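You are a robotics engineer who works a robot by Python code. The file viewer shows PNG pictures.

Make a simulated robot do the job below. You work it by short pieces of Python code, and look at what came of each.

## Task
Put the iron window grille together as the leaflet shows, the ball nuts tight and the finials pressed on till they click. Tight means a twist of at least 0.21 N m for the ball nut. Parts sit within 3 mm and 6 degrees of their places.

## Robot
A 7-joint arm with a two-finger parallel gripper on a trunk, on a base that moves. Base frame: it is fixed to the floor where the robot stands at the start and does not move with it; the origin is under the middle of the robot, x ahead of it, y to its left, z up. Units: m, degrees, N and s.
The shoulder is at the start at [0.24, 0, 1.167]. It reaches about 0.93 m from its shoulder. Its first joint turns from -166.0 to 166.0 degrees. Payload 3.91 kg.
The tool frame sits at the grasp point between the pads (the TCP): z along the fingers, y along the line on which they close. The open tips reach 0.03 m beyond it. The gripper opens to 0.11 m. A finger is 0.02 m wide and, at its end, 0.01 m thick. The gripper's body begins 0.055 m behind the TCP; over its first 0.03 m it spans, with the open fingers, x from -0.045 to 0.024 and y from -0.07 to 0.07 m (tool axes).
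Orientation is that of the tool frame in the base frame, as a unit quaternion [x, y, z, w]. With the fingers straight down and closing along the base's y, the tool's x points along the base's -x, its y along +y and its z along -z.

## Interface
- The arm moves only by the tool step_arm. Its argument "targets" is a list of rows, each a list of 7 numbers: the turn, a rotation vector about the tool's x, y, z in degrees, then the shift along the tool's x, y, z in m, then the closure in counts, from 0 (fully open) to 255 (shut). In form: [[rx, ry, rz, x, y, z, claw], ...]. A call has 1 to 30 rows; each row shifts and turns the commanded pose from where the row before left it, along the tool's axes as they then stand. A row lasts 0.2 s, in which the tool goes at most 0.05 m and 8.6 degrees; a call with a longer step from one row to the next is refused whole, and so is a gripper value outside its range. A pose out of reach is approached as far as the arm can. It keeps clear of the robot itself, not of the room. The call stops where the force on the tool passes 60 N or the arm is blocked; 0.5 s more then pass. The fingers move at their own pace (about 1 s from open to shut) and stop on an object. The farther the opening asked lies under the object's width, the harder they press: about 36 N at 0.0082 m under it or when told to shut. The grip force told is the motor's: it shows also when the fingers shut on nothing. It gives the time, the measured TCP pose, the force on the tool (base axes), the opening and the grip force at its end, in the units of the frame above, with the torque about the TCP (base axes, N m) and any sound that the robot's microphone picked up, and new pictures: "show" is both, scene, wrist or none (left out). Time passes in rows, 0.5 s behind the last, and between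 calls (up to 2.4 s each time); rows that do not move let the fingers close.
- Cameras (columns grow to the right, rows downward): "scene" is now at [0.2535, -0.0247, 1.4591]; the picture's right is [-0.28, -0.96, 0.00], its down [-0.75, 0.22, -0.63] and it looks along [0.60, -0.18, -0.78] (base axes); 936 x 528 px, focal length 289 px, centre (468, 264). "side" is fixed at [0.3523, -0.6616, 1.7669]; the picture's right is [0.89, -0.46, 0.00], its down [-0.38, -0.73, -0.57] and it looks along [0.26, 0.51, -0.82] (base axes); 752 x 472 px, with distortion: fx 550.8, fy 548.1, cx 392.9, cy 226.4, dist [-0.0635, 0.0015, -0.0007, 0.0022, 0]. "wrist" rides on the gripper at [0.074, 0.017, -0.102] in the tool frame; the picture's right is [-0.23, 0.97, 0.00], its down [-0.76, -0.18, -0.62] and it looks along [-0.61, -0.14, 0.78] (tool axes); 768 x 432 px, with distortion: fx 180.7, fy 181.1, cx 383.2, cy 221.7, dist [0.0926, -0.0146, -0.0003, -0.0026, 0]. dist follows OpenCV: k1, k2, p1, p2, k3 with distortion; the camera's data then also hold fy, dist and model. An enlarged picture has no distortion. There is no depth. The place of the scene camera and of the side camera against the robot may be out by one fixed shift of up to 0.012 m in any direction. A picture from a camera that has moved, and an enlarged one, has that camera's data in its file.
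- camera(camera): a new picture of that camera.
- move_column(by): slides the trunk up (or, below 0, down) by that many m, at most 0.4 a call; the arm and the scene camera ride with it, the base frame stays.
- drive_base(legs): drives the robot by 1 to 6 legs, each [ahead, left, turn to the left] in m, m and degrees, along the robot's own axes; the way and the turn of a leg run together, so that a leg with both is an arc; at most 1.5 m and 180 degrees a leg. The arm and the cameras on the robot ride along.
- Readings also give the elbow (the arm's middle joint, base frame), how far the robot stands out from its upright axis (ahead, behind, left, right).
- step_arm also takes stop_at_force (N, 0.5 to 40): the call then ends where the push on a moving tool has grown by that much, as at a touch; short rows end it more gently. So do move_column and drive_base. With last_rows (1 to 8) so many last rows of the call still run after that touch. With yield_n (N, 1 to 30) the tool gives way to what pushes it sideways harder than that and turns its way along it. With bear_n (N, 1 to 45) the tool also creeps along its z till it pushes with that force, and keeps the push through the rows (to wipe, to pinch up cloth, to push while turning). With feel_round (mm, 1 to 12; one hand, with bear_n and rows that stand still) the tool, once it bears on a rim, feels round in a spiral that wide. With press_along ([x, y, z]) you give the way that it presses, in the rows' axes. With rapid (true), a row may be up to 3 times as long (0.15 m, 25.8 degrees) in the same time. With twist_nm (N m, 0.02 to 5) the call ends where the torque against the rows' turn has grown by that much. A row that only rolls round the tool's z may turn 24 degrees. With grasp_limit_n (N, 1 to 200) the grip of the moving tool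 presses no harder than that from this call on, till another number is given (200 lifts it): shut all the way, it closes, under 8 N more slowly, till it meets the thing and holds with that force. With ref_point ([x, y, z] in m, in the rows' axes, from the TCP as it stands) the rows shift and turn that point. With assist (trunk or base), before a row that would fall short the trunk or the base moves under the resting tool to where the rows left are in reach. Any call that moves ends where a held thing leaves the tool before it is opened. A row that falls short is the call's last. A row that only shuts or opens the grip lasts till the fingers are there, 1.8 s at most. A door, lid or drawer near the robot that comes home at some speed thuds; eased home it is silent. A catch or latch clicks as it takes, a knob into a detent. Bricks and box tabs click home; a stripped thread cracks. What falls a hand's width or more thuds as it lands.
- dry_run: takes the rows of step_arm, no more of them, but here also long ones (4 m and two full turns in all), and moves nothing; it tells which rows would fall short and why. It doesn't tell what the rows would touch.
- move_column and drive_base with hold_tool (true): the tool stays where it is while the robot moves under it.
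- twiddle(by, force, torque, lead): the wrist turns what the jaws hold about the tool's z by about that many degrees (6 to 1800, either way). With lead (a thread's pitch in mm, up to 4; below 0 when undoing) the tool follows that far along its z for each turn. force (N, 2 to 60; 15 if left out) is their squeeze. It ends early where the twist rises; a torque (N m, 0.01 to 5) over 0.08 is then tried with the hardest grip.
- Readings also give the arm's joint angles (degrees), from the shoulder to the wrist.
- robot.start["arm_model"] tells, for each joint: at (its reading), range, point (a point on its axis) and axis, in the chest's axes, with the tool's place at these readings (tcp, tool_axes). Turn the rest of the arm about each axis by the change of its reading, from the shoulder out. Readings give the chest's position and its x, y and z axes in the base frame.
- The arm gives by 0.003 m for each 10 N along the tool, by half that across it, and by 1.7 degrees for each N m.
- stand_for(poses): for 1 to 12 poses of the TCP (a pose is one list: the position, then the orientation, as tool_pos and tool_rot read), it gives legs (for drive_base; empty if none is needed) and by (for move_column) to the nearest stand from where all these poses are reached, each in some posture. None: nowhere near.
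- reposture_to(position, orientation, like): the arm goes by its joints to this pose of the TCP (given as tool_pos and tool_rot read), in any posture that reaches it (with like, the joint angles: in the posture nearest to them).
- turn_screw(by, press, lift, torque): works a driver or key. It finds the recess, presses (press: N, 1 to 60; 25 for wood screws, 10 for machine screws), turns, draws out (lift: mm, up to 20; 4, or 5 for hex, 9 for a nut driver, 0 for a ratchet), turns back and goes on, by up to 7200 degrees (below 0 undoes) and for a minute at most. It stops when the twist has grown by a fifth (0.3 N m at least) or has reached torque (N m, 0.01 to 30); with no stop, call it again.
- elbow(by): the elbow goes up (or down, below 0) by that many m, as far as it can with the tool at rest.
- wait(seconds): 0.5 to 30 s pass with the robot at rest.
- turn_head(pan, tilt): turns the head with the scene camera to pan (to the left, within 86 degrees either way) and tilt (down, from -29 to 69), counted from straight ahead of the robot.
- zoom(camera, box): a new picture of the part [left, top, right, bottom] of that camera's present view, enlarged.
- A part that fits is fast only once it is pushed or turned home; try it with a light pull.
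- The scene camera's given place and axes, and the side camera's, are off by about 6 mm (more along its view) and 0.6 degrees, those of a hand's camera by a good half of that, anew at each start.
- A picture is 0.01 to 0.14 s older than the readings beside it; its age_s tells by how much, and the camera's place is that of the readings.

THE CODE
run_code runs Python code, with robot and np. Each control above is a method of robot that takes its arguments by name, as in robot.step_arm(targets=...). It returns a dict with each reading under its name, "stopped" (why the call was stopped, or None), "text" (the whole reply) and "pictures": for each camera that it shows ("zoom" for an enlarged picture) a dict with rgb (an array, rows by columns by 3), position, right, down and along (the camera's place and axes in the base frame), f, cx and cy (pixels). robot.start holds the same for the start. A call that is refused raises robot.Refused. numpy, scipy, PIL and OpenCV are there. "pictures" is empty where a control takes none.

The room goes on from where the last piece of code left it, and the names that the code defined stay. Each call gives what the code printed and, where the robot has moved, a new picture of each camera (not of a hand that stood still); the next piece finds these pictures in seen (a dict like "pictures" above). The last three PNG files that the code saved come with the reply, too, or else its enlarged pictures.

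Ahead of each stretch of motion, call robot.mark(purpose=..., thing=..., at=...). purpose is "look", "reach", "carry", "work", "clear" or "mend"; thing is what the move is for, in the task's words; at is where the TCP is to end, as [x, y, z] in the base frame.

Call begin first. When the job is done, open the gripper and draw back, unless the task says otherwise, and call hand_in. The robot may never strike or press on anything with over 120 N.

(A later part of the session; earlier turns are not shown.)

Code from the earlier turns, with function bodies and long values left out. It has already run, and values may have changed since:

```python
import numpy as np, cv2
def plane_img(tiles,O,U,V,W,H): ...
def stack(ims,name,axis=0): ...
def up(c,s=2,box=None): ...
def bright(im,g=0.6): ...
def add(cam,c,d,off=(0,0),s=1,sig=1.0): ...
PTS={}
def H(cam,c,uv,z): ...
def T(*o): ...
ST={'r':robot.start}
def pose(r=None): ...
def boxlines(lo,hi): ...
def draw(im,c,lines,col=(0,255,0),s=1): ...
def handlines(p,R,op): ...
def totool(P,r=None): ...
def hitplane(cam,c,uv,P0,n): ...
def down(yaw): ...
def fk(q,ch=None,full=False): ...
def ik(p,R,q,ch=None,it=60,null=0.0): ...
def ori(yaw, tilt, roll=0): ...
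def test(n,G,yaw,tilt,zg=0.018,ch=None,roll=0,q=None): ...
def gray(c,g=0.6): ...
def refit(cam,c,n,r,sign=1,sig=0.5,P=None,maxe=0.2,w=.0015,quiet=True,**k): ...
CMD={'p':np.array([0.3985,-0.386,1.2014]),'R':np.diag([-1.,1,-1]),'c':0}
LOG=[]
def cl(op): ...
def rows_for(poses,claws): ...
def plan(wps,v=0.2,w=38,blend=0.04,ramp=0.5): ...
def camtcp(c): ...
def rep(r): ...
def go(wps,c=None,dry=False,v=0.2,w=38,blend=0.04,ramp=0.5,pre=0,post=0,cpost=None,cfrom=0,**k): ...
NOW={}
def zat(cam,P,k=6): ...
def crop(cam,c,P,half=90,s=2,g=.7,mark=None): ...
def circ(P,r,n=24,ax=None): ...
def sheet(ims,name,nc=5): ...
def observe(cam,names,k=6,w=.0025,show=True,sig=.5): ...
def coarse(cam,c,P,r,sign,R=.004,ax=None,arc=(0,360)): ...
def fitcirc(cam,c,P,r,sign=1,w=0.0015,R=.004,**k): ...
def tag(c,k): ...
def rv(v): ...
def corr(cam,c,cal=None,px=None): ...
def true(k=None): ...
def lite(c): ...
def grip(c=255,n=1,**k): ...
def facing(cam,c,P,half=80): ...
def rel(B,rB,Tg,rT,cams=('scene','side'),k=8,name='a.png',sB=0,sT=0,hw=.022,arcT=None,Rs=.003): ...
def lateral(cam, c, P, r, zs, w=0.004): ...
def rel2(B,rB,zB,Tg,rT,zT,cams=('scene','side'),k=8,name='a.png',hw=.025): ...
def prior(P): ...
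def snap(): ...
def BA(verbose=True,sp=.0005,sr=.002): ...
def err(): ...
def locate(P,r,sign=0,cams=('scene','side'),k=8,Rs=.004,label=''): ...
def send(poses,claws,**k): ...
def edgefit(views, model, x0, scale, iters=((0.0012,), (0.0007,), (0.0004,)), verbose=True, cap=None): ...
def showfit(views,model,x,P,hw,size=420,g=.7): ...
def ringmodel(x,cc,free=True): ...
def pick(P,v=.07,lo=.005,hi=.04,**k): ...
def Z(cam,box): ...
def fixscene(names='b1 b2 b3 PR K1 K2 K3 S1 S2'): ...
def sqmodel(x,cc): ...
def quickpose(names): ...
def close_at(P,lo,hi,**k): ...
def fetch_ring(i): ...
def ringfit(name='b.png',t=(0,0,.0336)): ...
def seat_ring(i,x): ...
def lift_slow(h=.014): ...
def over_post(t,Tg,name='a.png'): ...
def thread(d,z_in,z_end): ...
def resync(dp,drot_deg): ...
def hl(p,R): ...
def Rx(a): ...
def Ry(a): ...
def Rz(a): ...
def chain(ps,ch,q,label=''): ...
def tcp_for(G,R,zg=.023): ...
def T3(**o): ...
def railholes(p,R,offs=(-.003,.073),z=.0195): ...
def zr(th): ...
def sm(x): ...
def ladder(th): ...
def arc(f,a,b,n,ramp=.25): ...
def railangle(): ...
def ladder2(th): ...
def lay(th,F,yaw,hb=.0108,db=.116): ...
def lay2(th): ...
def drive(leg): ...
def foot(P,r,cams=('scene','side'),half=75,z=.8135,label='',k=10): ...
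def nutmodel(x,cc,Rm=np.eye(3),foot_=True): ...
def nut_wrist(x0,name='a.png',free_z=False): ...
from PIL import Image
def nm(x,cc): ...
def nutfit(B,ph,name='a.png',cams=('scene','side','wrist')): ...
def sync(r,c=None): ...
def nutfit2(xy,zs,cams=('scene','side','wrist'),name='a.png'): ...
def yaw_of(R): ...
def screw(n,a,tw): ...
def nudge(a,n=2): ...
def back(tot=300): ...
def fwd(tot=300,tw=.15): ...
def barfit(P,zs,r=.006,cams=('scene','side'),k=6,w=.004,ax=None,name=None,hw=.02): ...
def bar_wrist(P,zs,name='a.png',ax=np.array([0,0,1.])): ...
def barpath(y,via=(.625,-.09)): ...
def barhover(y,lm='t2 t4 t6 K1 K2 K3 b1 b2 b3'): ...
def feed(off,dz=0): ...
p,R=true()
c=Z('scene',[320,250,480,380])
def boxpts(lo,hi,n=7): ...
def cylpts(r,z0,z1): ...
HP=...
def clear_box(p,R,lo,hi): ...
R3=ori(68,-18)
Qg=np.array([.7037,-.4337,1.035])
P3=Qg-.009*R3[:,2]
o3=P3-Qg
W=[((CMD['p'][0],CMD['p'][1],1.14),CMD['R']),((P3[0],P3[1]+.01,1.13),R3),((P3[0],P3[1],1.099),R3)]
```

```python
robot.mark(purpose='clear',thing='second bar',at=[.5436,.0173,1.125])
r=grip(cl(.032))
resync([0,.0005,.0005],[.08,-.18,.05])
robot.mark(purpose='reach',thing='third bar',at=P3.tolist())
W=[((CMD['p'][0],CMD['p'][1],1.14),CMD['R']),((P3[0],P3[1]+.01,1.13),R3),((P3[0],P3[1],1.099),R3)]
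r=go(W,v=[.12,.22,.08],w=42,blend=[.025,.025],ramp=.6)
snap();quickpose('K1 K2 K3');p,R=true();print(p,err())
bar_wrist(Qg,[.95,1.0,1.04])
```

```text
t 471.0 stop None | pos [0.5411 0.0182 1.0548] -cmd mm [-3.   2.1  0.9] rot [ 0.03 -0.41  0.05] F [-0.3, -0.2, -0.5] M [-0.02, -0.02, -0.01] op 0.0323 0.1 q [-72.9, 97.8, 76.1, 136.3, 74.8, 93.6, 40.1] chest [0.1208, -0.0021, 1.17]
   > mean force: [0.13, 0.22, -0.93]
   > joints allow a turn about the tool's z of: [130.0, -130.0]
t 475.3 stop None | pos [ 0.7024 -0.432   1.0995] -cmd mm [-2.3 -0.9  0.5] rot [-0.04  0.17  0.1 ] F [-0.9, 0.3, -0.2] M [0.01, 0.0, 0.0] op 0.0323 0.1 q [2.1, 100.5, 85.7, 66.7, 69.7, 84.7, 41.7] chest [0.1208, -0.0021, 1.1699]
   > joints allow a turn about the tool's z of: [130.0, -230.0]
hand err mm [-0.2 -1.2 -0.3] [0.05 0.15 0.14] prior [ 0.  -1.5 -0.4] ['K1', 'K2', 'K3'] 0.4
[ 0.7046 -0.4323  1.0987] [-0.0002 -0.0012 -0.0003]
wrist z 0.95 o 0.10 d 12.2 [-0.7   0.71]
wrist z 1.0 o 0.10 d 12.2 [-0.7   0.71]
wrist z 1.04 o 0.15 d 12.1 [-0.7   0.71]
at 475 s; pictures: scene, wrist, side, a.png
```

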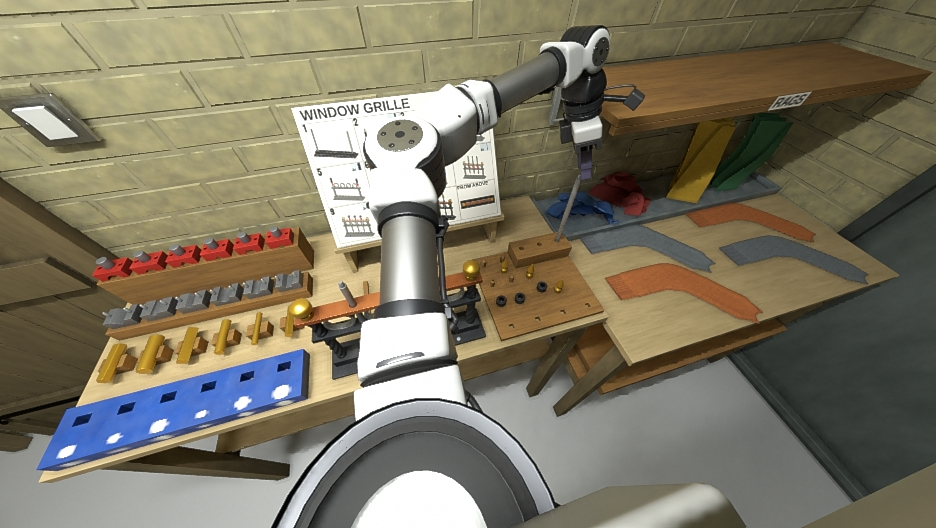

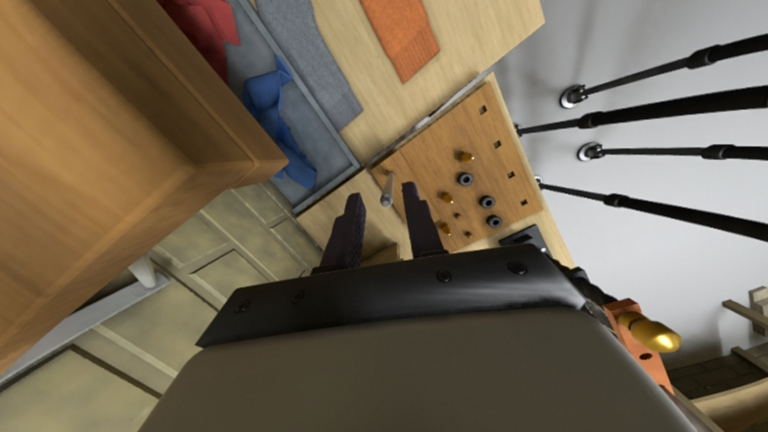

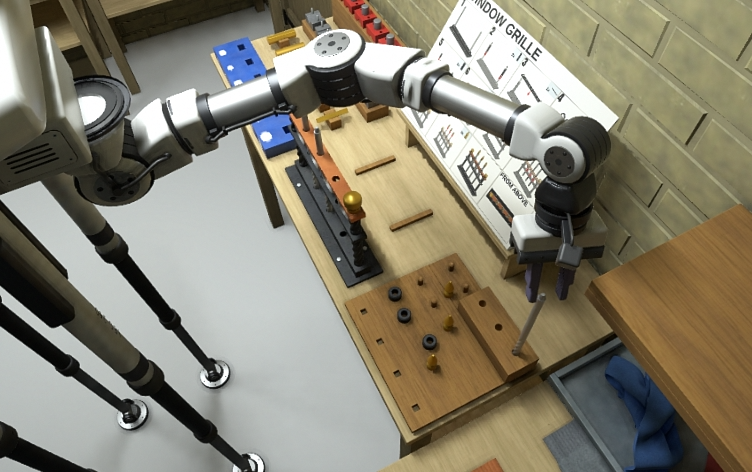

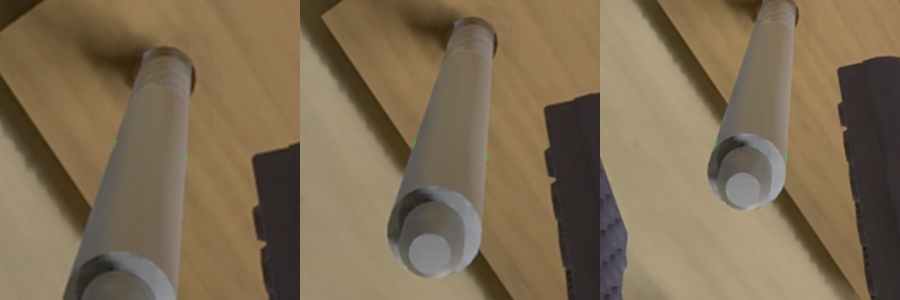

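```python
G=P3-err()*[.8,.7,.5]
r=go([(G[0],G[1],1.09),G],v=.06,ramp=.3,blend=.005);assert not r['stopped'] and np.linalg.norm(r['ft_force'])<4
snap();quickpose('K1 K2 K3');p,R=true();print(p,err())
close_at(P3,.008,.014)
robot.mark(purpose='carry',thing='third bar',at=[.5446,-.0501,1.0535])
r=go([CMD['p']+[0,0,.05]],v=.03,ramp=.3,stop_at_force=10)
snap();quickpose('K1 K2 K3');p,R=true();print(p,err())
bb=barfit(p-o3,[.97,1.035],cams=('scene','side','wrist'),name='a.png')
c=zat('wrist',p,3);Image.fromarray(bright(c['rgb'],.6)).save('b.png')
```

```text
t 477.2 stop None | pos [ 0.7058 -0.4276  1.0441] -cmd mm [0.9 2.7 0.4] rot [-0.04  0.17  0.1 ] F [-0.4, 0.4, 1.1] M [-0.02, 0.0, 0.0] op 0.0323 0.0 q [0.7, 96.4, 88.3, 69.7, 72.5, 80.3, 41.7] chest [0.1208, -0.0021, 1.1699]
   > joints allow a turn about the tool's z of: [130.0, -230.0]
hand err mm [1.2 1.2 0.1] [-0.01  0.23  0.19] prior [2.6 1.8 0.2] ['K1', 'K2', 'K3'] 0.2
[ 0.7061 -0.4291  1.0438] [0.0012 0.0012 0.0001]
correction mm [-1.4 -2.  -0.2]
t 478.1 stop None | pos [ 0.7032 -0.4297  1.0433] -cmd mm [-0.3  2.6 -0.2] rot [-0.04  0.17  0.1 ] F [0.1, 0.3, -0.1] M [0.01, 0.0, -0.04] op 0.0113 36.0 q [1.1, 96.4, 88.3, 69.5, 72.5, 80.3, 41.6] chest [0.1208, -0.0021, 1.1699]
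   > joints allow a turn about the tool's z of: [130.0, -230.0]
t 480.8 stop None | pos [ 0.7041 -0.432   1.0933] -cmd mm [ 0.6  0.3 -0.2] rot [-0.04  0.17  0.1 ] F [-1.3, 0.0, -2.5] M [0.01, -0.01, 0.02] op 0.0113 36.1 q [2.2, 100.1, 85.8, 66.8, 70.1, 84.3, 41.6] chest [0.1209, -0.0023, 1.1699]
   > joints allow a turn about the tool's z of: [130.0, -230.0]
hand err mm [ 0.9 -0.7 -0.5] [0.01 0.21 0.2 ] prior [ 2.2 -0.8 -0.7] ['K1', 'K2', 'K3'] 0.3
[ 0.7044 -0.433   1.093 ] [ 0.0009 -0.0007 -0.0005]
   scene z 0.97 o -0.20 d 12.0   side z 0.97 o -0.05 d 11.8   wrist z 0.97 o 0.30 d 11.8 -> [ 0.7031 -0.4356  0.97  ]
   scene z 1.035 o -0.15 d 12.0   side z 1.035 o -0.05 d 12.0   wrist z 1.035 o 0.70 d 12.8 -> [ 0.7029 -0.4355  1.035 ]
at 481 s; pictures: scene, wrist, side, a.png, b.png
```

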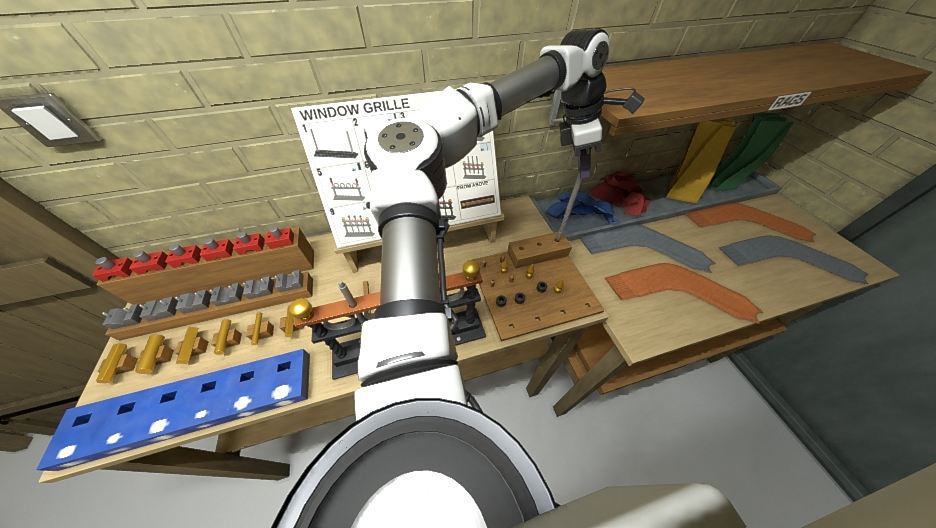

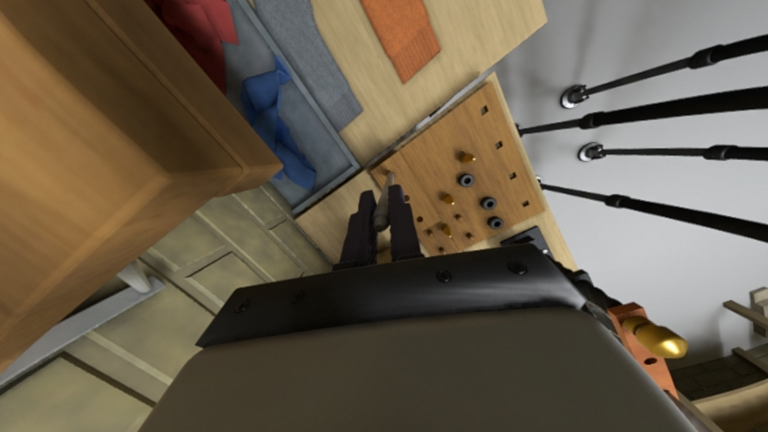

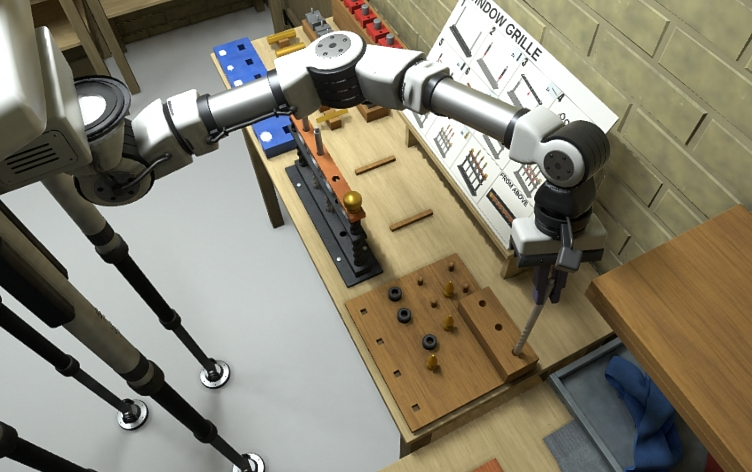

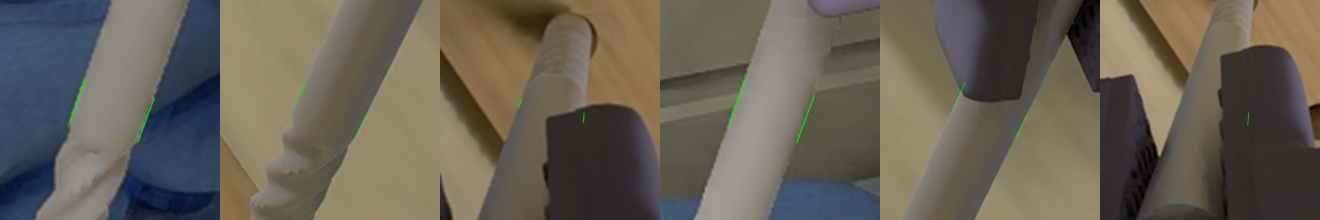

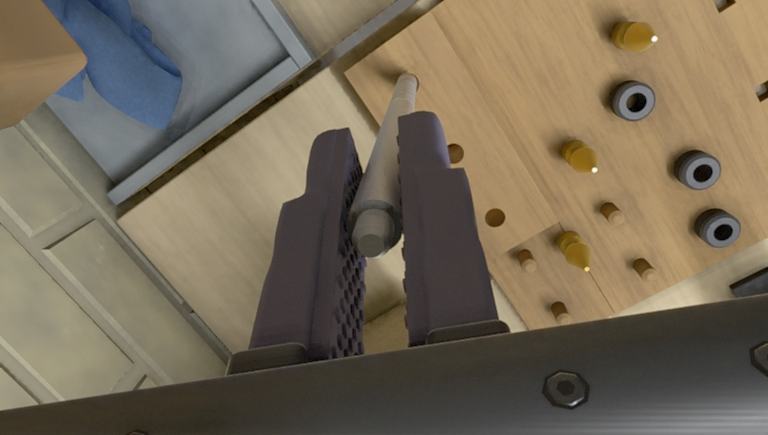

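```python
p=CMD['p'];T6=np.array([.5436,-.0527])+o3[:2]+[.0006,0]
W=[(p[0],p[1],1.14),(.625,-.125,1.272),(*T6,1.272),(*T6,1.257)]
r=go(W,v=[.08,.16,.14,.05],blend=[.025,.05,.012],ramp=.7)
def barhover(y,lm,o=np.zeros(3),cams=('scene','side')):
    snap();fixscene(lm);quickpose(lm);p,R=true();print(p,err())
    zt=p[2]-.242
    bb=barfit(p-o,[zt+.016,zt+.125,zt+.185],cams=cams,name='b.png',w=.005)
    f=np.polyfit(bb[:,2],bb[:,:2],1);print('lean deg (dx/dz,dy/dz)',np.degrees(f[0]).round(2),'tip xy',f[0]*zt+f[1],'off mm',((f[0]*zt+f[1]-[.5436,y])*1000).round(1))
    Q=np.r_[f[0]*zt+f[1],zt];ims=[]
    for cam in ['scene','side','wrist']:
        c=zat(cam,Q,8 if cam!='wrist' else 6)
        half=int(c['f']*.03/((Q-c['position'])@c['along']))
        ims.append(cv2.resize(crop(cam,c,Q,half,3,mark=circ(Q,.003)+circ([.5436,y,1.0073],.007)),(420,420),interpolation=cv2.INTER_AREA))
    sheet(ims,'a.png',3);return f,Q
f,Q=barhover(-.0527,'K1 K2 K3 b3',o3)
```

```text
t 485.9 stop None | pos [ 0.5442 -0.0492  1.2558] -cmd mm [-1.   0.9 -1.2] rot [-0.04  0.17  0.1 ] F [-0.5, -0.1, -2.0] M [0.02, 0.04, 0.02] op 0.0113 35.4 q [-62.1, 105.6, 53.3, 114.5, 44.4, 101.6, 42.8] chest [0.121, -0.0021, 1.1697]
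   > joints allow a turn about the tool's z of: [140.0, -50.0]
scene shift [-0.11  0.05  0.15] ['K1', 'K2', 'K3', 'b3'] 0.2
hand err mm [ 0.9 -0.5 -0.8] [0.04 0.21 0.09] prior [ 1.1 -0.7 -0.6] ['K1', 'K2', 'K3'] 0.4
[ 0.5461 -0.0506  1.2562] [ 0.0009 -0.0005 -0.0008]
   scene z 1.03 o 0.40 d 11.9   side z 1.03 o 1.30 d 11.8 -> [ 0.5439 -0.0527  1.0302]
   scene z 1.139 o 0.35 d 12.0   side z 1.139 o 0.95 d 12.0 -> [ 0.5442 -0.0528  1.1392]
   scene z 1.199 o 0.30 d 11.9   side z 1.199 o 0.85 d 12.0 -> [ 0.5443 -0.0528  1.1992]
lean deg (dx/dz,dy/dz) [ 0.15 -0.04] tip xy [ 0.5439 -0.0527] off mm [0.3 0. ]
at 486 s; pictures: scene, wrist, side, b.png, a.png
```

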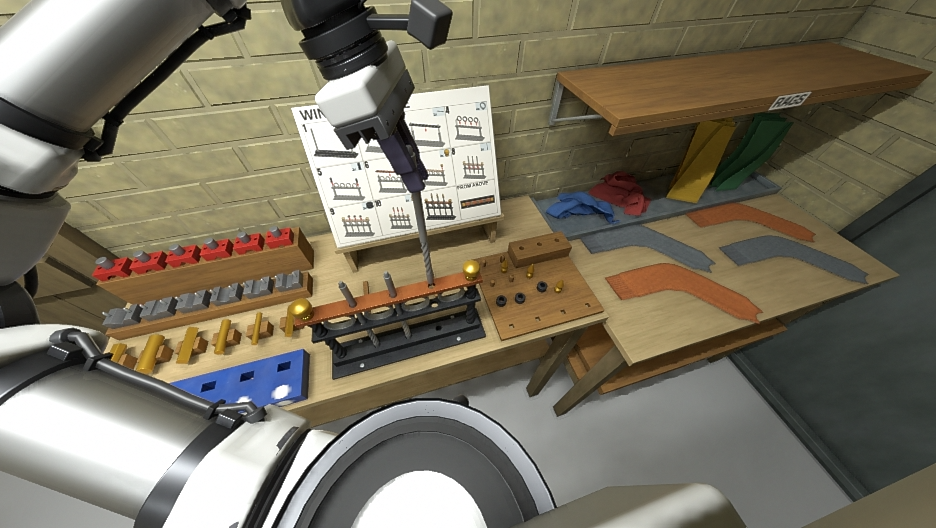

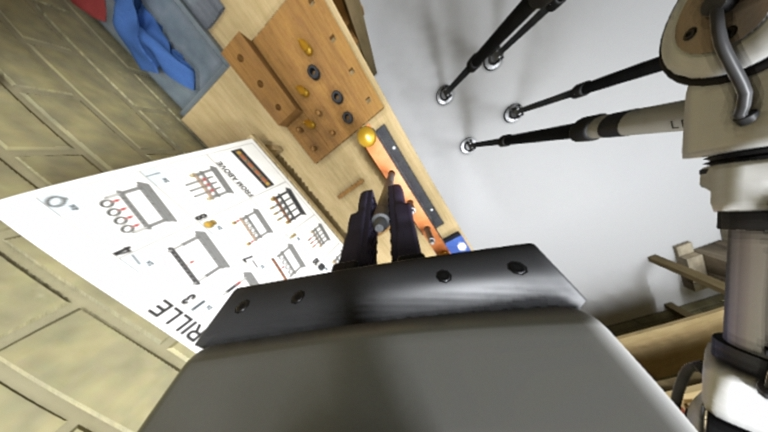

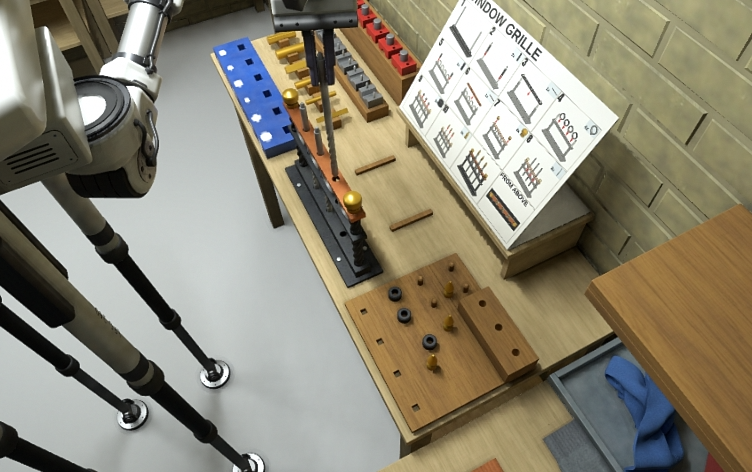

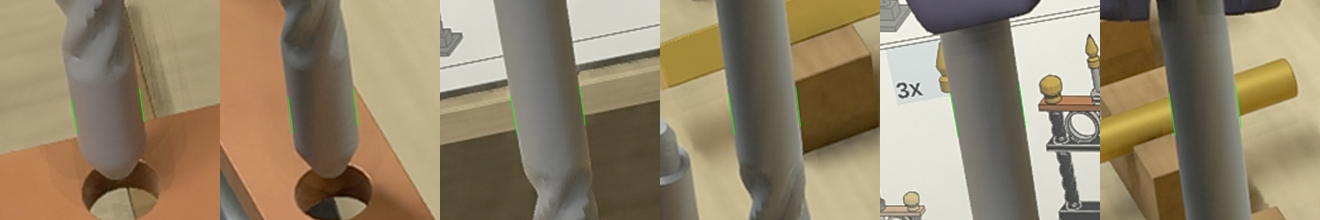

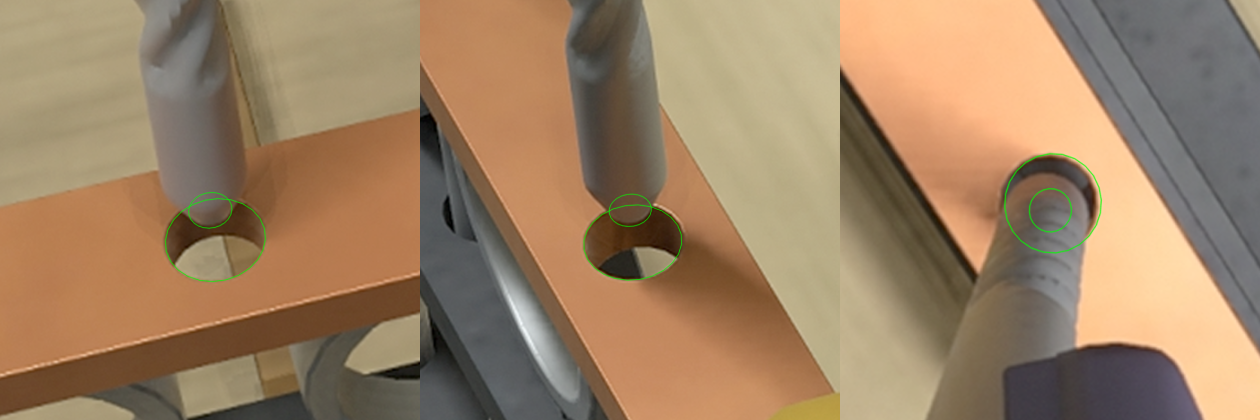

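```python
r=feed(np.array([.0004,0]),dz=.0005)
snap();fixscene('K1 K2 K3');quickpose('K1 K2 K3');p,R=true();print(p,err(),'tip z',p[2]-.242)
c=Z('scene',[320,250,480,380]);Image.fromarray(c['rgb']).save('a.png')
ims=[]
for n,dz,hw in [('K1',-.009,.025),('K2',-.009,.025),('K3',-.009,.025),('F1',-.025,.035),('F2',-.025,.035),('F3',-.025,.035)]:
    for cam in ['scene','side']:
        Q=PTS[n]+[0,0,dz];c=zat(cam,Q,10);half=int(c['f']*hw/((Q-c['position'])@c['along']))
        ims.append(cv2.resize(crop(cam,c,Q,half,4,g=.55),(380,380),interpolation=cv2.INTER_AREA))
sheet(ims,'b.png',4)
```

```text
t 489.9 stop None | pos [ 0.5443 -0.0488  1.1736] -cmd mm [-0.5  1.3  1.1] rot [-0.04  0.17  0.1 ] F [-0.3, -0.8, -2.0] M [0.0, -0.02, 0.02] op 0.0113 36.3 q [-64.2, 98.3, 60.6, 123.9, 52.5, 96.0, 43.0] chest [0.1209, -0.0022, 1.1697]
   > joints allow a turn about the tool's z of: [140.0, -70.0]
t 492.0 stop None | pos [ 0.5443 -0.0493  1.0817] -cmd mm [-0.5  0.8  0.2] rot [0.06 0.24 0.08] F [0.4, 0.6, -1.9] M [0.07, 0.03, -0.01] op 0.0113 36.3 q [-66.3, 91.7, 71.9, 130.7, 63.7, 89.9, 44.2] chest [0.1209, -0.0021, 1.17]
   > joints allow a turn about the tool's z of: [130.0, -120.0]
t 494.4 stop stopped in row 8: the force on the tool changed by as much as was asked; the commanded pose now lies on the row's line, as far along as the tool got | pos [ 0.5436 -0.0498  1.0523] -cmd mm [-1.2  0.3  0.2] rot [-0.02  0.18  0.19] F [-0.7, 0.4, -1.6] M [0.05, 0.01, -0.01] op 0.0113 36.0 q [-67.0, 89.5, 76.0, 132.1, 67.8, 88.1, 44.9] chest [0.1208, -0.0021, 1.1699]
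   > joints allow a turn about the tool's z of: [130.0, -150.0]
   > stopped in row 8: the force on the tool changed by as much as was asked; the commanded pose now lies on the row's line, as far along as the tool got
scene shift [-0.07 -0.07  0.02] ['K1', 'K2', 'K3'] 0.1
hand err mm [ 0.2 -1.1  0.1] [-0.    0.18  0.16] prior [ 0.3 -0.9  0.1] ['K2', 'K3'] 0.3
[ 0.5451 -0.0512  1.0522] [ 0.0002 -0.0011  0.0001] tip z 0.8102218668682786
at 494 s; pictures: scene, wrist, side, a.png, b.png
```

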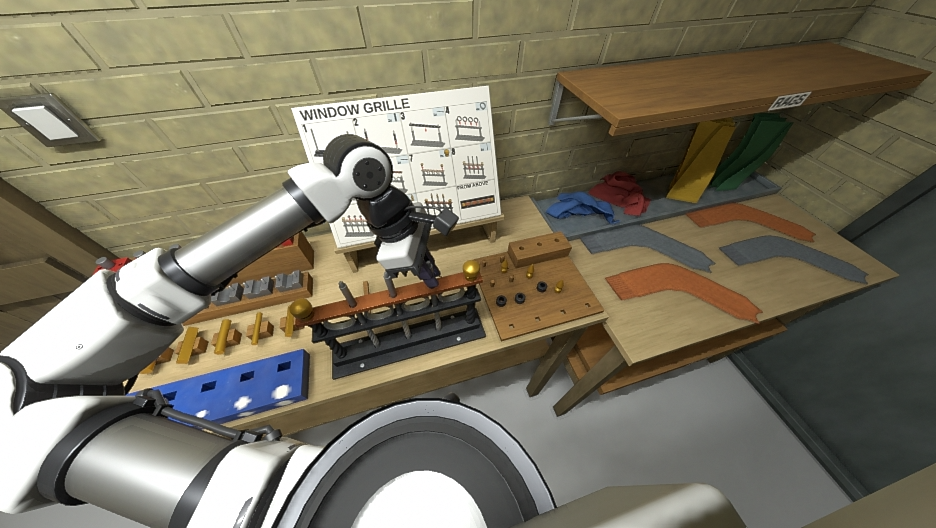

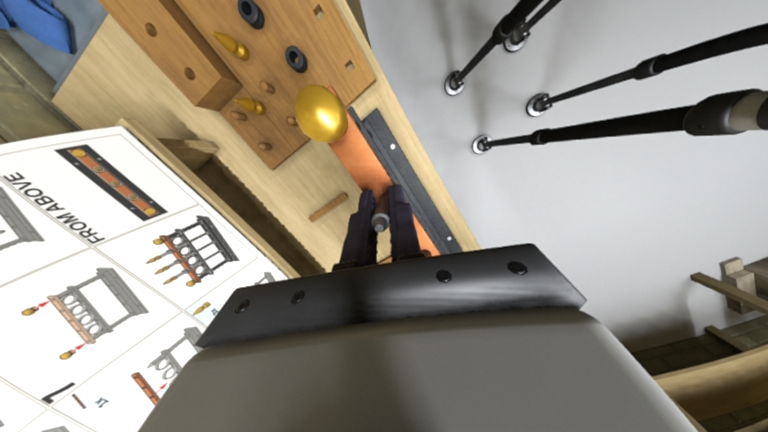

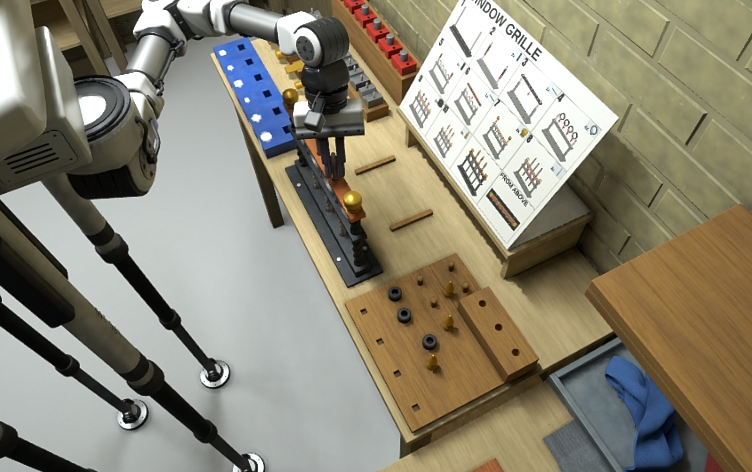

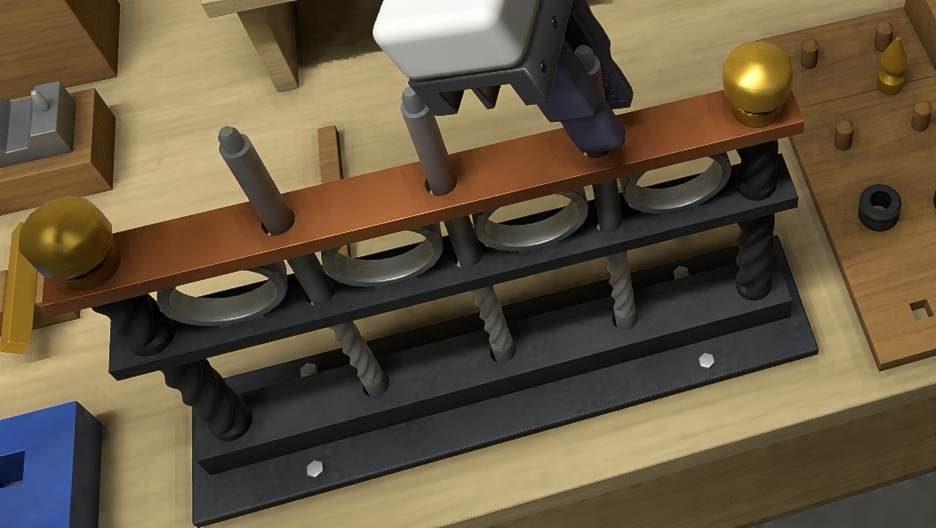

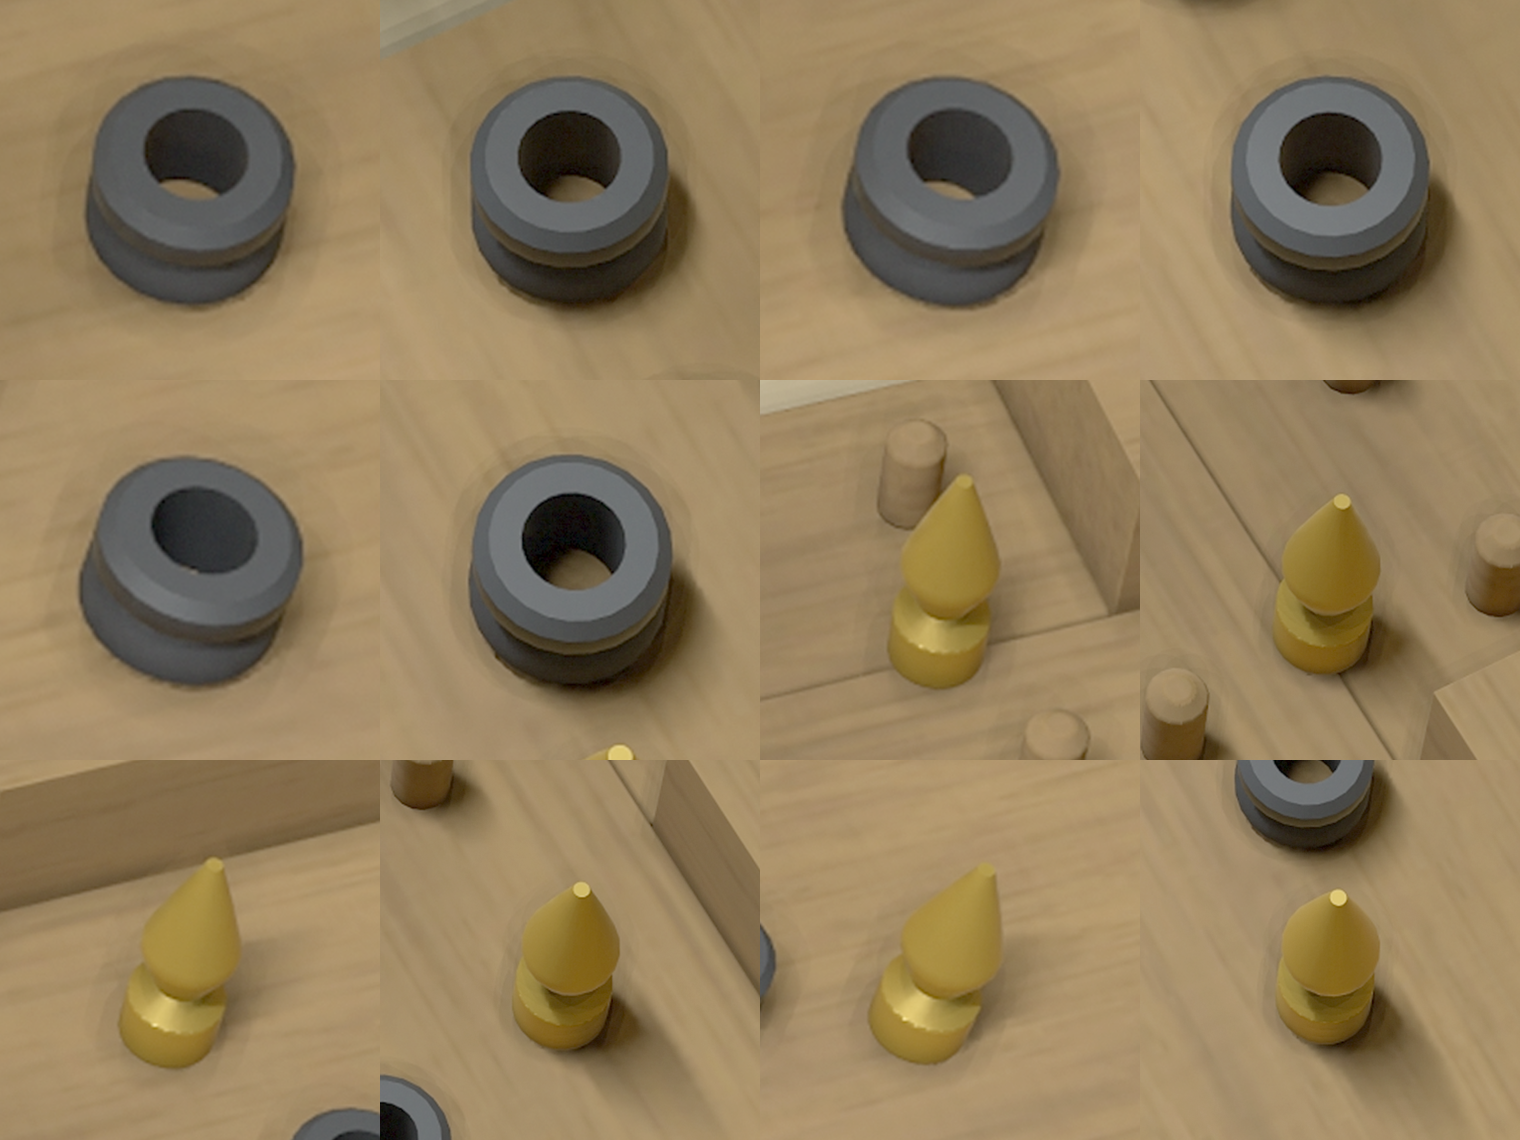

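```python
ch=np.array(ST['r']['chest position'])
def armpts(q,ch=None):
    p,R,P,A=fk(np.array(q,float),np.array(ST['r']['chest position']) if ch is None else ch,True);return p,R,P,A
for L in LOG[::-1]:
    rr=L[2]
    if rr['tool_pos'][2]<.88 and 'elbow' in rr:
        p,R,P,A=armpts(rr['joint angles'],np.array(rr['chest position']))
        print(rr['t'],rr['tool_pos'],'elbow',rr['elbow'],'q',rr['joint angles'],'wrist',P[5].round(3),'j4',P[3].round(3))
        if rr['t']<60: break
p,R,P,A=armpts(ST['r']['joint angles']);print(P.round(3),A.round(2),ST['r']['elbow'])
im=bright(NOW['side']['rgb'],.8);cc=corr('side',NOW['side'])
Image.fromarray(im).save('a.png')
```

```text
369.7 [0.6211, -0.3926, 0.85] elbow [0.5778, -0.0449, 1.1495] q [1.6, 88.2, 104.8, 87.1, 91.3, 75.0, -18.4] wrist [ 0.619 -0.394  1.056] j4 [ 0.578 -0.047  1.149]
368.7 [0.6208, -0.3942, 0.8503] elbow [0.5778, -0.0449, 1.1495] q [1.7, 88.1, 104.8, 86.9, 91.3, 75.0, -18.4] wrist [ 0.619 -0.394  1.055] j4 [ 0.578 -0.047  1.148]
367.5 [0.6158, -0.3934, 0.8774] elbow [0.5793, -0.0452, 1.1622] q [1.2, 90.2, 103.0, 88.9, 89.7, 76.9, -19.4] wrist [ 0.614 -0.395  1.082] j4 [ 0.579 -0.044  1.162]
219.5 [0.5579, -0.4145, 0.8552] elbow [0.5755, -0.0701, 1.1749] q [5.8, 92.9, 108.9, 93.8, 88.3, 70.9, -25.5] wrist [ 0.557 -0.413  1.06 ] j4 [ 0.574 -0.071  1.176]
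217.9 [0.5579, -0.4144, 0.8552] elbow [0.5755, -0.0701, 1.1749] q [5.8, 92.9, 108.9, 93.8, 88.3, 70.9, -25.5] wrist [ 0.557 -0.413  1.06 ] j4 [ 0.574 -0.071  1.176]
216.7 [0.5555, -0.4121, 0.868] elbow [0.573, -0.0682, 1.1851] q [5.2, 94.2, 107.8, 95.2, 87.4, 71.8, -26.0] wrist [ 0.554 -0.411  1.075] j4 [ 0.575 -0.067  1.185]
201.1 [0.6943, 0.0603, 0.8333] elbow [0.4349, 0.2875, 1.1483] q [-58.8, 88.2, 108.0, 104.6, 96.5, 73.0, 58.9] wrist [0.694 0.06  1.038] j4 [0.435 0.288 1.147]
200.1 [0.6955, 0.0634, 0.834] elbow [0.4346, 0.2905, 1.1478] q [-59.0, 88.3, 107.9, 104.5, 96.3, 73.1, 59.2] wrist [0.695 0.063 1.039] j4 [0.434 0.288 1.147]
194.3 [0.6931, 0.0643, 0.8369] elbow [0.4307, 0.2898, 1.1431] q [-59.5, 87.7, 107.1, 104.9, 96.7, 74.2, 59.3] wrist [0.693 0.063 1.042] j4 [0.431 0.29  1.144]
193.1 [0.6913, 0.0627, 0.8369] elbow [0.43, 0.2916, 1.1431] q [-59.8, 87.7, 107.2, 105.4, 96.9, 74.1, 59.0] wrist [0.691 0.063 1.041] j4 [0.43  0.291 1.144]
182.8 [0.6519, -0.0749, 0.8406] elbow [0.6557, 0.2334, 1.1863] q [-14.5, 95.3, 112.3, 112.6, 94.6, 73.4, -172.2] wrist [ 0.647 -0.096  1.045] j4 [0.657 0.237 1.185]
181.5 [0.6519, -0.0765, 0.842] elbow [0.6569, 0.2356, 1.1871] q [-14.3, 95.4, 112.2, 112.6, 94.5, 73.5, -172.3] wrist [ 0.646 -0.097  1.046] j4 [0.657 0.236 1.186]
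178.7 [0.6541, -0.0715, 0.8707] elbow [0.6506, 0.2741, 1.1913] q [-21.1, 96.0, 107.9, 116.4, 92.3, 70.1, -168.8] wrist [ 0.655 -0.066  1.075] j4 [0.648 0.276 1.192]
157.4 [0.9173, 0.2149, 0.851] elbow [0.5996, 0.3877, 1.1525] q [-40.5, 89.3, 106.1, 75.3, 88.2, 70.6, -124.0] wrist [0.903 0.219 1.055] j4 [0.596 0.386 1.151]
154.9 [0.9169, 0.2167, 0.8326] elbow [0.6, 0.3834, 1.1425] q [-39.7, 87.7, 107.2, 73.8, 89.4, 69.5, -123.2] wrist [0.903 0.218 1.035] j4 [0.598 0.382 1.14 ]
153.6 [0.9164, 0.2162, 0.8314] elbow [0.6001, 0.3834, 1.1386] q [-39.9, 87.7, 107.3, 74.2, 89.5, 69.3, -125.0] wrist [0.902 0.218 1.035] j4 [0.598 0.383 1.14 ]
152.3 [0.9173, 0.2144, 0.835] elbow [0.5985, 0.3814, 1.1424] q [-39.7, 87.9, 107.2, 74.3, 89.5, 69.4, -125.3] wrist [0.902 0.216 1.037] j4 [0.598 0.382 1.141]
151.2 [0.9165, 0.2136, 0.8335] elbow [0.5985, 0.3814, 1.1424] q [-39.7, 87.9, 107.2, 74.4, 89.5, 69.5, -125.3] wrist [0.902 0.215 1.037] j4 [0.598 0.382 1.141]
149.4 [0.9129, 0.2148, 0.858] elbow [0.5939, 0.3884, 1.1578] q [-40.9, 90.0, 106.0, 76.7, 88.3, 71.1, -126.0] wrist [0.899 0.217 1.061] j4 [0.595 0.388 1.155]
126.2 [0.6333, -0.2708, 0.8752] elbow [0.5914, 0.0704, 1.1965] q [-16.5, 96.5, 108.2, 107.1, 89.2, 70.7, 0.5] wrist [ 0.631 -0.271  1.079] j4 [0.592 0.069 1.198]
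125.3 [0.6325, -0.2696, 0.8746] elbow [0.5955, 0.0703, 1.1965] q [-16.6, 96.4, 108.3, 107.3, 89.4, 70.6, 0.4] wrist [ 0.63  -0.27   1.078] j4 [0.592 0.069 1.197]
90.0 [0.5077, -0.4296, 0.8747] elbow [0.5873, -0.0908, 1.1815] q [9.4, 93.8, 106.5, 100.8, 89.3, 73.2, -19.6] wrist [ 0.509 -0.429  1.079] j4 [ 0.591 -0.092  1.183]
89.0 [0.5078, -0.4295, 0.8748] elbow [0.5873, -0.0908, 1.1815] q [9.4, 93.8, 106.5, 100.9, 89.3, 73.2, -19.6] wrist [ 0.508 -0.429  1.079] j4 [ 0.591 -0.092  1.183]
77.4 [0.5061, -0.3598, 0.8753] elbow [0.6007, -0.0297, 1.1894] q [-1.1, 94.5, 106.6, 113.0, 92.2, 73.0, -21.5] wrist [ 0.508 -0.36   1.081] j4 [ 0.602 -0.027  1.187]
76.5 [0.5075, -0.3602, 0.8744] elbow [0.5979, -0.0283, 1.1889] q [-1.1, 94.5, 106.6, 112.8, 92.2, 73.0, -21.4] wrist [ 0.509 -0.36   1.081] j4 [ 0.602 -0.027  1.187]
65.1 [0.5077, -0.2908, 0.8752] elbow [0.5978, 0.0366, 1.2072] q [-11.0, 98.2, 109.0, 123.1, 93.4, 69.7, -21.3] wrist [ 0.508 -0.292  1.08 ] j4 [0.597 0.035 1.207]
64.1 [0.5075, -0.2906, 0.8754] elbow [0.5978, 0.0366, 1.2072] q [-11.0, 98.1, 109.1, 123.1, 93.5, 69.6, -21.4] wrist [ 0.508 -0.292  1.079] j4 [0.597 0.035 1.206]
52.4 [0.5074, -0.2216, 0.8732] elbow [0.5803, 0.1161, 1.1925] q [-24.0, 95.2, 108.3, 131.8, 98.4, 72.9, -18.2] wrist [ 0.508 -0.221  1.078] j4 [0.582 0.115 1.189]
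[[ 0.221 -0.002  1.27 ]
 [ 0.221 -0.002  1.17 ]
 [ 0.263  0.097  1.169]
 [ 0.393  0.316  1.175]
 [ 0.471  0.228  1.202]
 [ 0.569  0.008  1.247]
 [ 0.561 -0.012  1.181]] [[ 0.    0.   -1.  ]
 [ 0.92 -0.39  0.  ]
 [ 0.39  0.92 -0.01]
 [ 0.22 -0.1  -0.97]
 [ 0.4  -0.9   0.19]
 [ 0.91  0.36 -0.22]
 [-0.12 -0.29 -0.95]] [0.3916, 0.3152, 1.1773]
at 494 s; pictures: a.png
```

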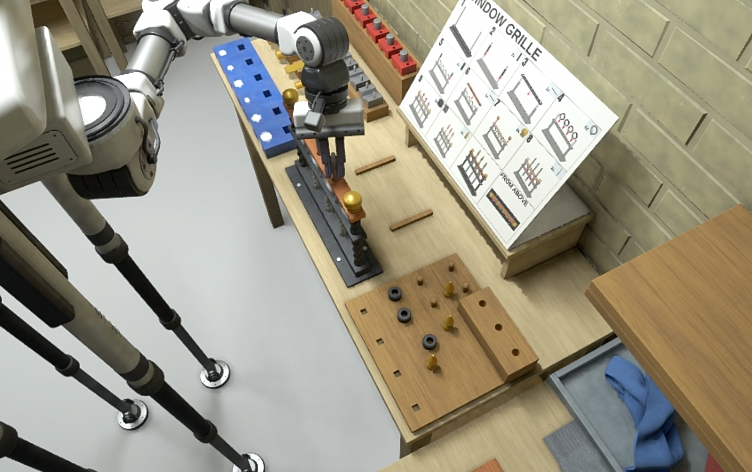

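```python
S0=np.array([.221,-.002,1.17]);L1_,L2_=.3615,.362
def elbows(S,Wr,zs):
    d=Wr-S;D=np.linalg.norm(d);u=d/D;a=(L1_**2-L2_**2+D*D)/2/D;h=np.sqrt(L1_**2-a*a)
    l=np.cross([0,0,1.],u);l/=np.linalg.norm(l);v=np.cross(u,l);C=S+a*u
    s=np.clip((np.array(zs)-C[2])/(h*v[2]),-1,1);return [C+h*(v*x+l*np.sqrt(1-x*x)) for x in s]
def obstacles(top):
    O=[(np.array([.5435,y,1.031]),.016) for y in(-.1286,.1631)]
    O+=[(np.array([.5436,y,z]),.006 if z<1.07 else .009) for y in(.0873,.0173,-.0527) for z in np.linspace(1.02,top-.006,6)]
    O+=[(np.array([x,y,1.003]),.005) for x in(.53,.557) for y in np.linspace(-.146,.18,30)]
    return np.array([o[0] for o in O]),np.array([o[1] for o in O])
def armclear(S,p,R,top,zs=(1.11,1.15,1.2)):
    Wr=p-.205*R[:,2];OP,OR=obstacles(top);out=[]
    for E in elbows(S,Wr,zs):
        t=np.linspace(0,1,25)[:,None]
        Pp=np.r_[S+(E-S)*t,E+(Wr-E)*t,Wr+(p-.1*R[:,2]-Wr)*t]
        rr=np.r_[np.interp(t[:,0],[0,.7,1],[.06,.06,.08]),np.interp(t[:,0],[0,.35,.45,.65,.75,.9,1],[.08,.055,.04,.035,.045,.045,.06]),np.full(25,.05)]
        out.append((np.linalg.norm(Pp[:,None]-OP[None],axis=2)-rr[:,None]-OR[None]).min())
    return min(out)
picks={n:np.r_[PTS[n][:2],.8435] for n in['K1','K2','K3','F1','F2','F3']}
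for bx in [0,-.08,-.15]:
    for by in [0,-.2,-.3,-.38,-.45]:
        S=S0+[bx,by,0]
        print(bx,by,{n:round(armclear(S,p,ori(90,0),1.076 if n[0]=='K' else 1.115)*1000) for n,p in picks.items()},'K1 tilt12',round(1000*armclear(S,picks['K1'],ori(70,12),1.076)),'reach t2 %.3f'%np.linalg.norm(np.array([.5436,.0873,1.33])-S))
im=bright(NOW['scene']['rgb'],.8);cc=corr('scene',NOW['scene']);p,R,P,A=armpts(ST['r']['joint angles'])
ims=[]
for cam in ['scene','side']:
    im=bright(NOW[cam]['rgb'],.8).copy();cc=corr(cam,NOW[cam]);E=P[3];Wr=P[5];t=np.linspace(0,1,9)
    for Q,r_ in zip(E+(Wr-E)*t[:,None],np.interp(t,[0,.35,.45,.65,.75,.9,1],[.08,.055,.04,.035,.045,.045,.06])):
        d=Q-cc['position'];d/=np.linalg.norm(d);a=np.cross(d,[0,0,1]);a/=np.linalg.norm(a);draw(im,cc,circ(Q,r_,ax=(a,np.cross(d,a))))
    Image.fromarray(im).save(cam+'_m.png')
```

```text
0 0 {'K1': -46, 'K2': -43, 'K3': -40, 'F1': -69, 'F2': -73, 'F3': -50} K1 tilt12 -43 reach t2 0.371
0 -0.2 {'K1': -25, 'K2': -11, 'K3': -39, 'F1': -61, 'F2': -61, 'F3': -71} K1 tilt12 -7 reach t2 0.462
0 -0.3 {'K1': -9, 'K2': 16, 'K3': 10, 'F1': -15, 'F2': -9, 'F3': -10} K1 tilt12 14 reach t2 0.530
0 -0.38 {'K1': 7, 'K2': 36, 'K3': 47, 'F1': 8, 'F2': 25, 'F3': 46} K1 tilt12 34 reach t2 0.592
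0 -0.45 {'K1': 19, 'K2': 54, 'K3': 86, 'F1': 32, 'F2': 59, 'F3': 91} K1 tilt12 50 reach t2 0.648
-0.08 0 {'K1': -28, 'K2': -31, 'K3': -34, 'F1': -60, 'F2': -53, 'F3': -42} K1 tilt12 -26 reach t2 0.442
-0.08 -0.2 {'K1': -18, 'K2': 8, 'K3': 6, 'F1': -23, 'F2': -10, 'F3': -5} K1 tilt12 4 reach t2 0.521
-0.08 -0.3 {'K1': -3, 'K2': 26, 'K3': 35, 'F1': 2, 'F2': 17, 'F3': 37} K1 tilt12 22 reach t2 0.582
-0.08 -0.38 {'K1': 11, 'K2': 42, 'K3': 69, 'F1': 23, 'F2': 46, 'F3': 74} K1 tilt12 40 reach t2 0.639
-0.08 -0.45 {'K1': 21, 'K2': 58, 'K3': 99, 'F1': 46, 'F2': 77, 'F3': 111} K1 tilt12 50 reach t2 0.692
-0.15 0 {'K1': -25, 'K2': 1, 'K3': 13, 'F1': -16, 'F2': 3, 'F3': 24} K1 tilt12 -3 reach t2 0.507
-0.15 -0.2 {'K1': -10, 'K2': 20, 'K3': 33, 'F1': 1, 'F2': 18, 'F3': 40} K1 tilt12 16 reach t2 0.577
-0.15 -0.3 {'K1': 4, 'K2': 35, 'K3': 62, 'F1': 20, 'F2': 44, 'F3': 69} K1 tilt12 32 reach t2 0.633
-0.15 -0.38 {'K1': 15, 'K2': 50, 'K3': 90, 'F1': 42, 'F2': 71, 'F3': 101} K1 tilt12 47 reach t2 0.685
-0.15 -0.45 {'K1': 22, 'K2': 64, 'K3': 111, 'F1': 65, 'F2': 98, 'F3': 133} K1 tilt12 50 reach t2 0.735
at 494 s; pictures: scene_m.png, side_m.png
```

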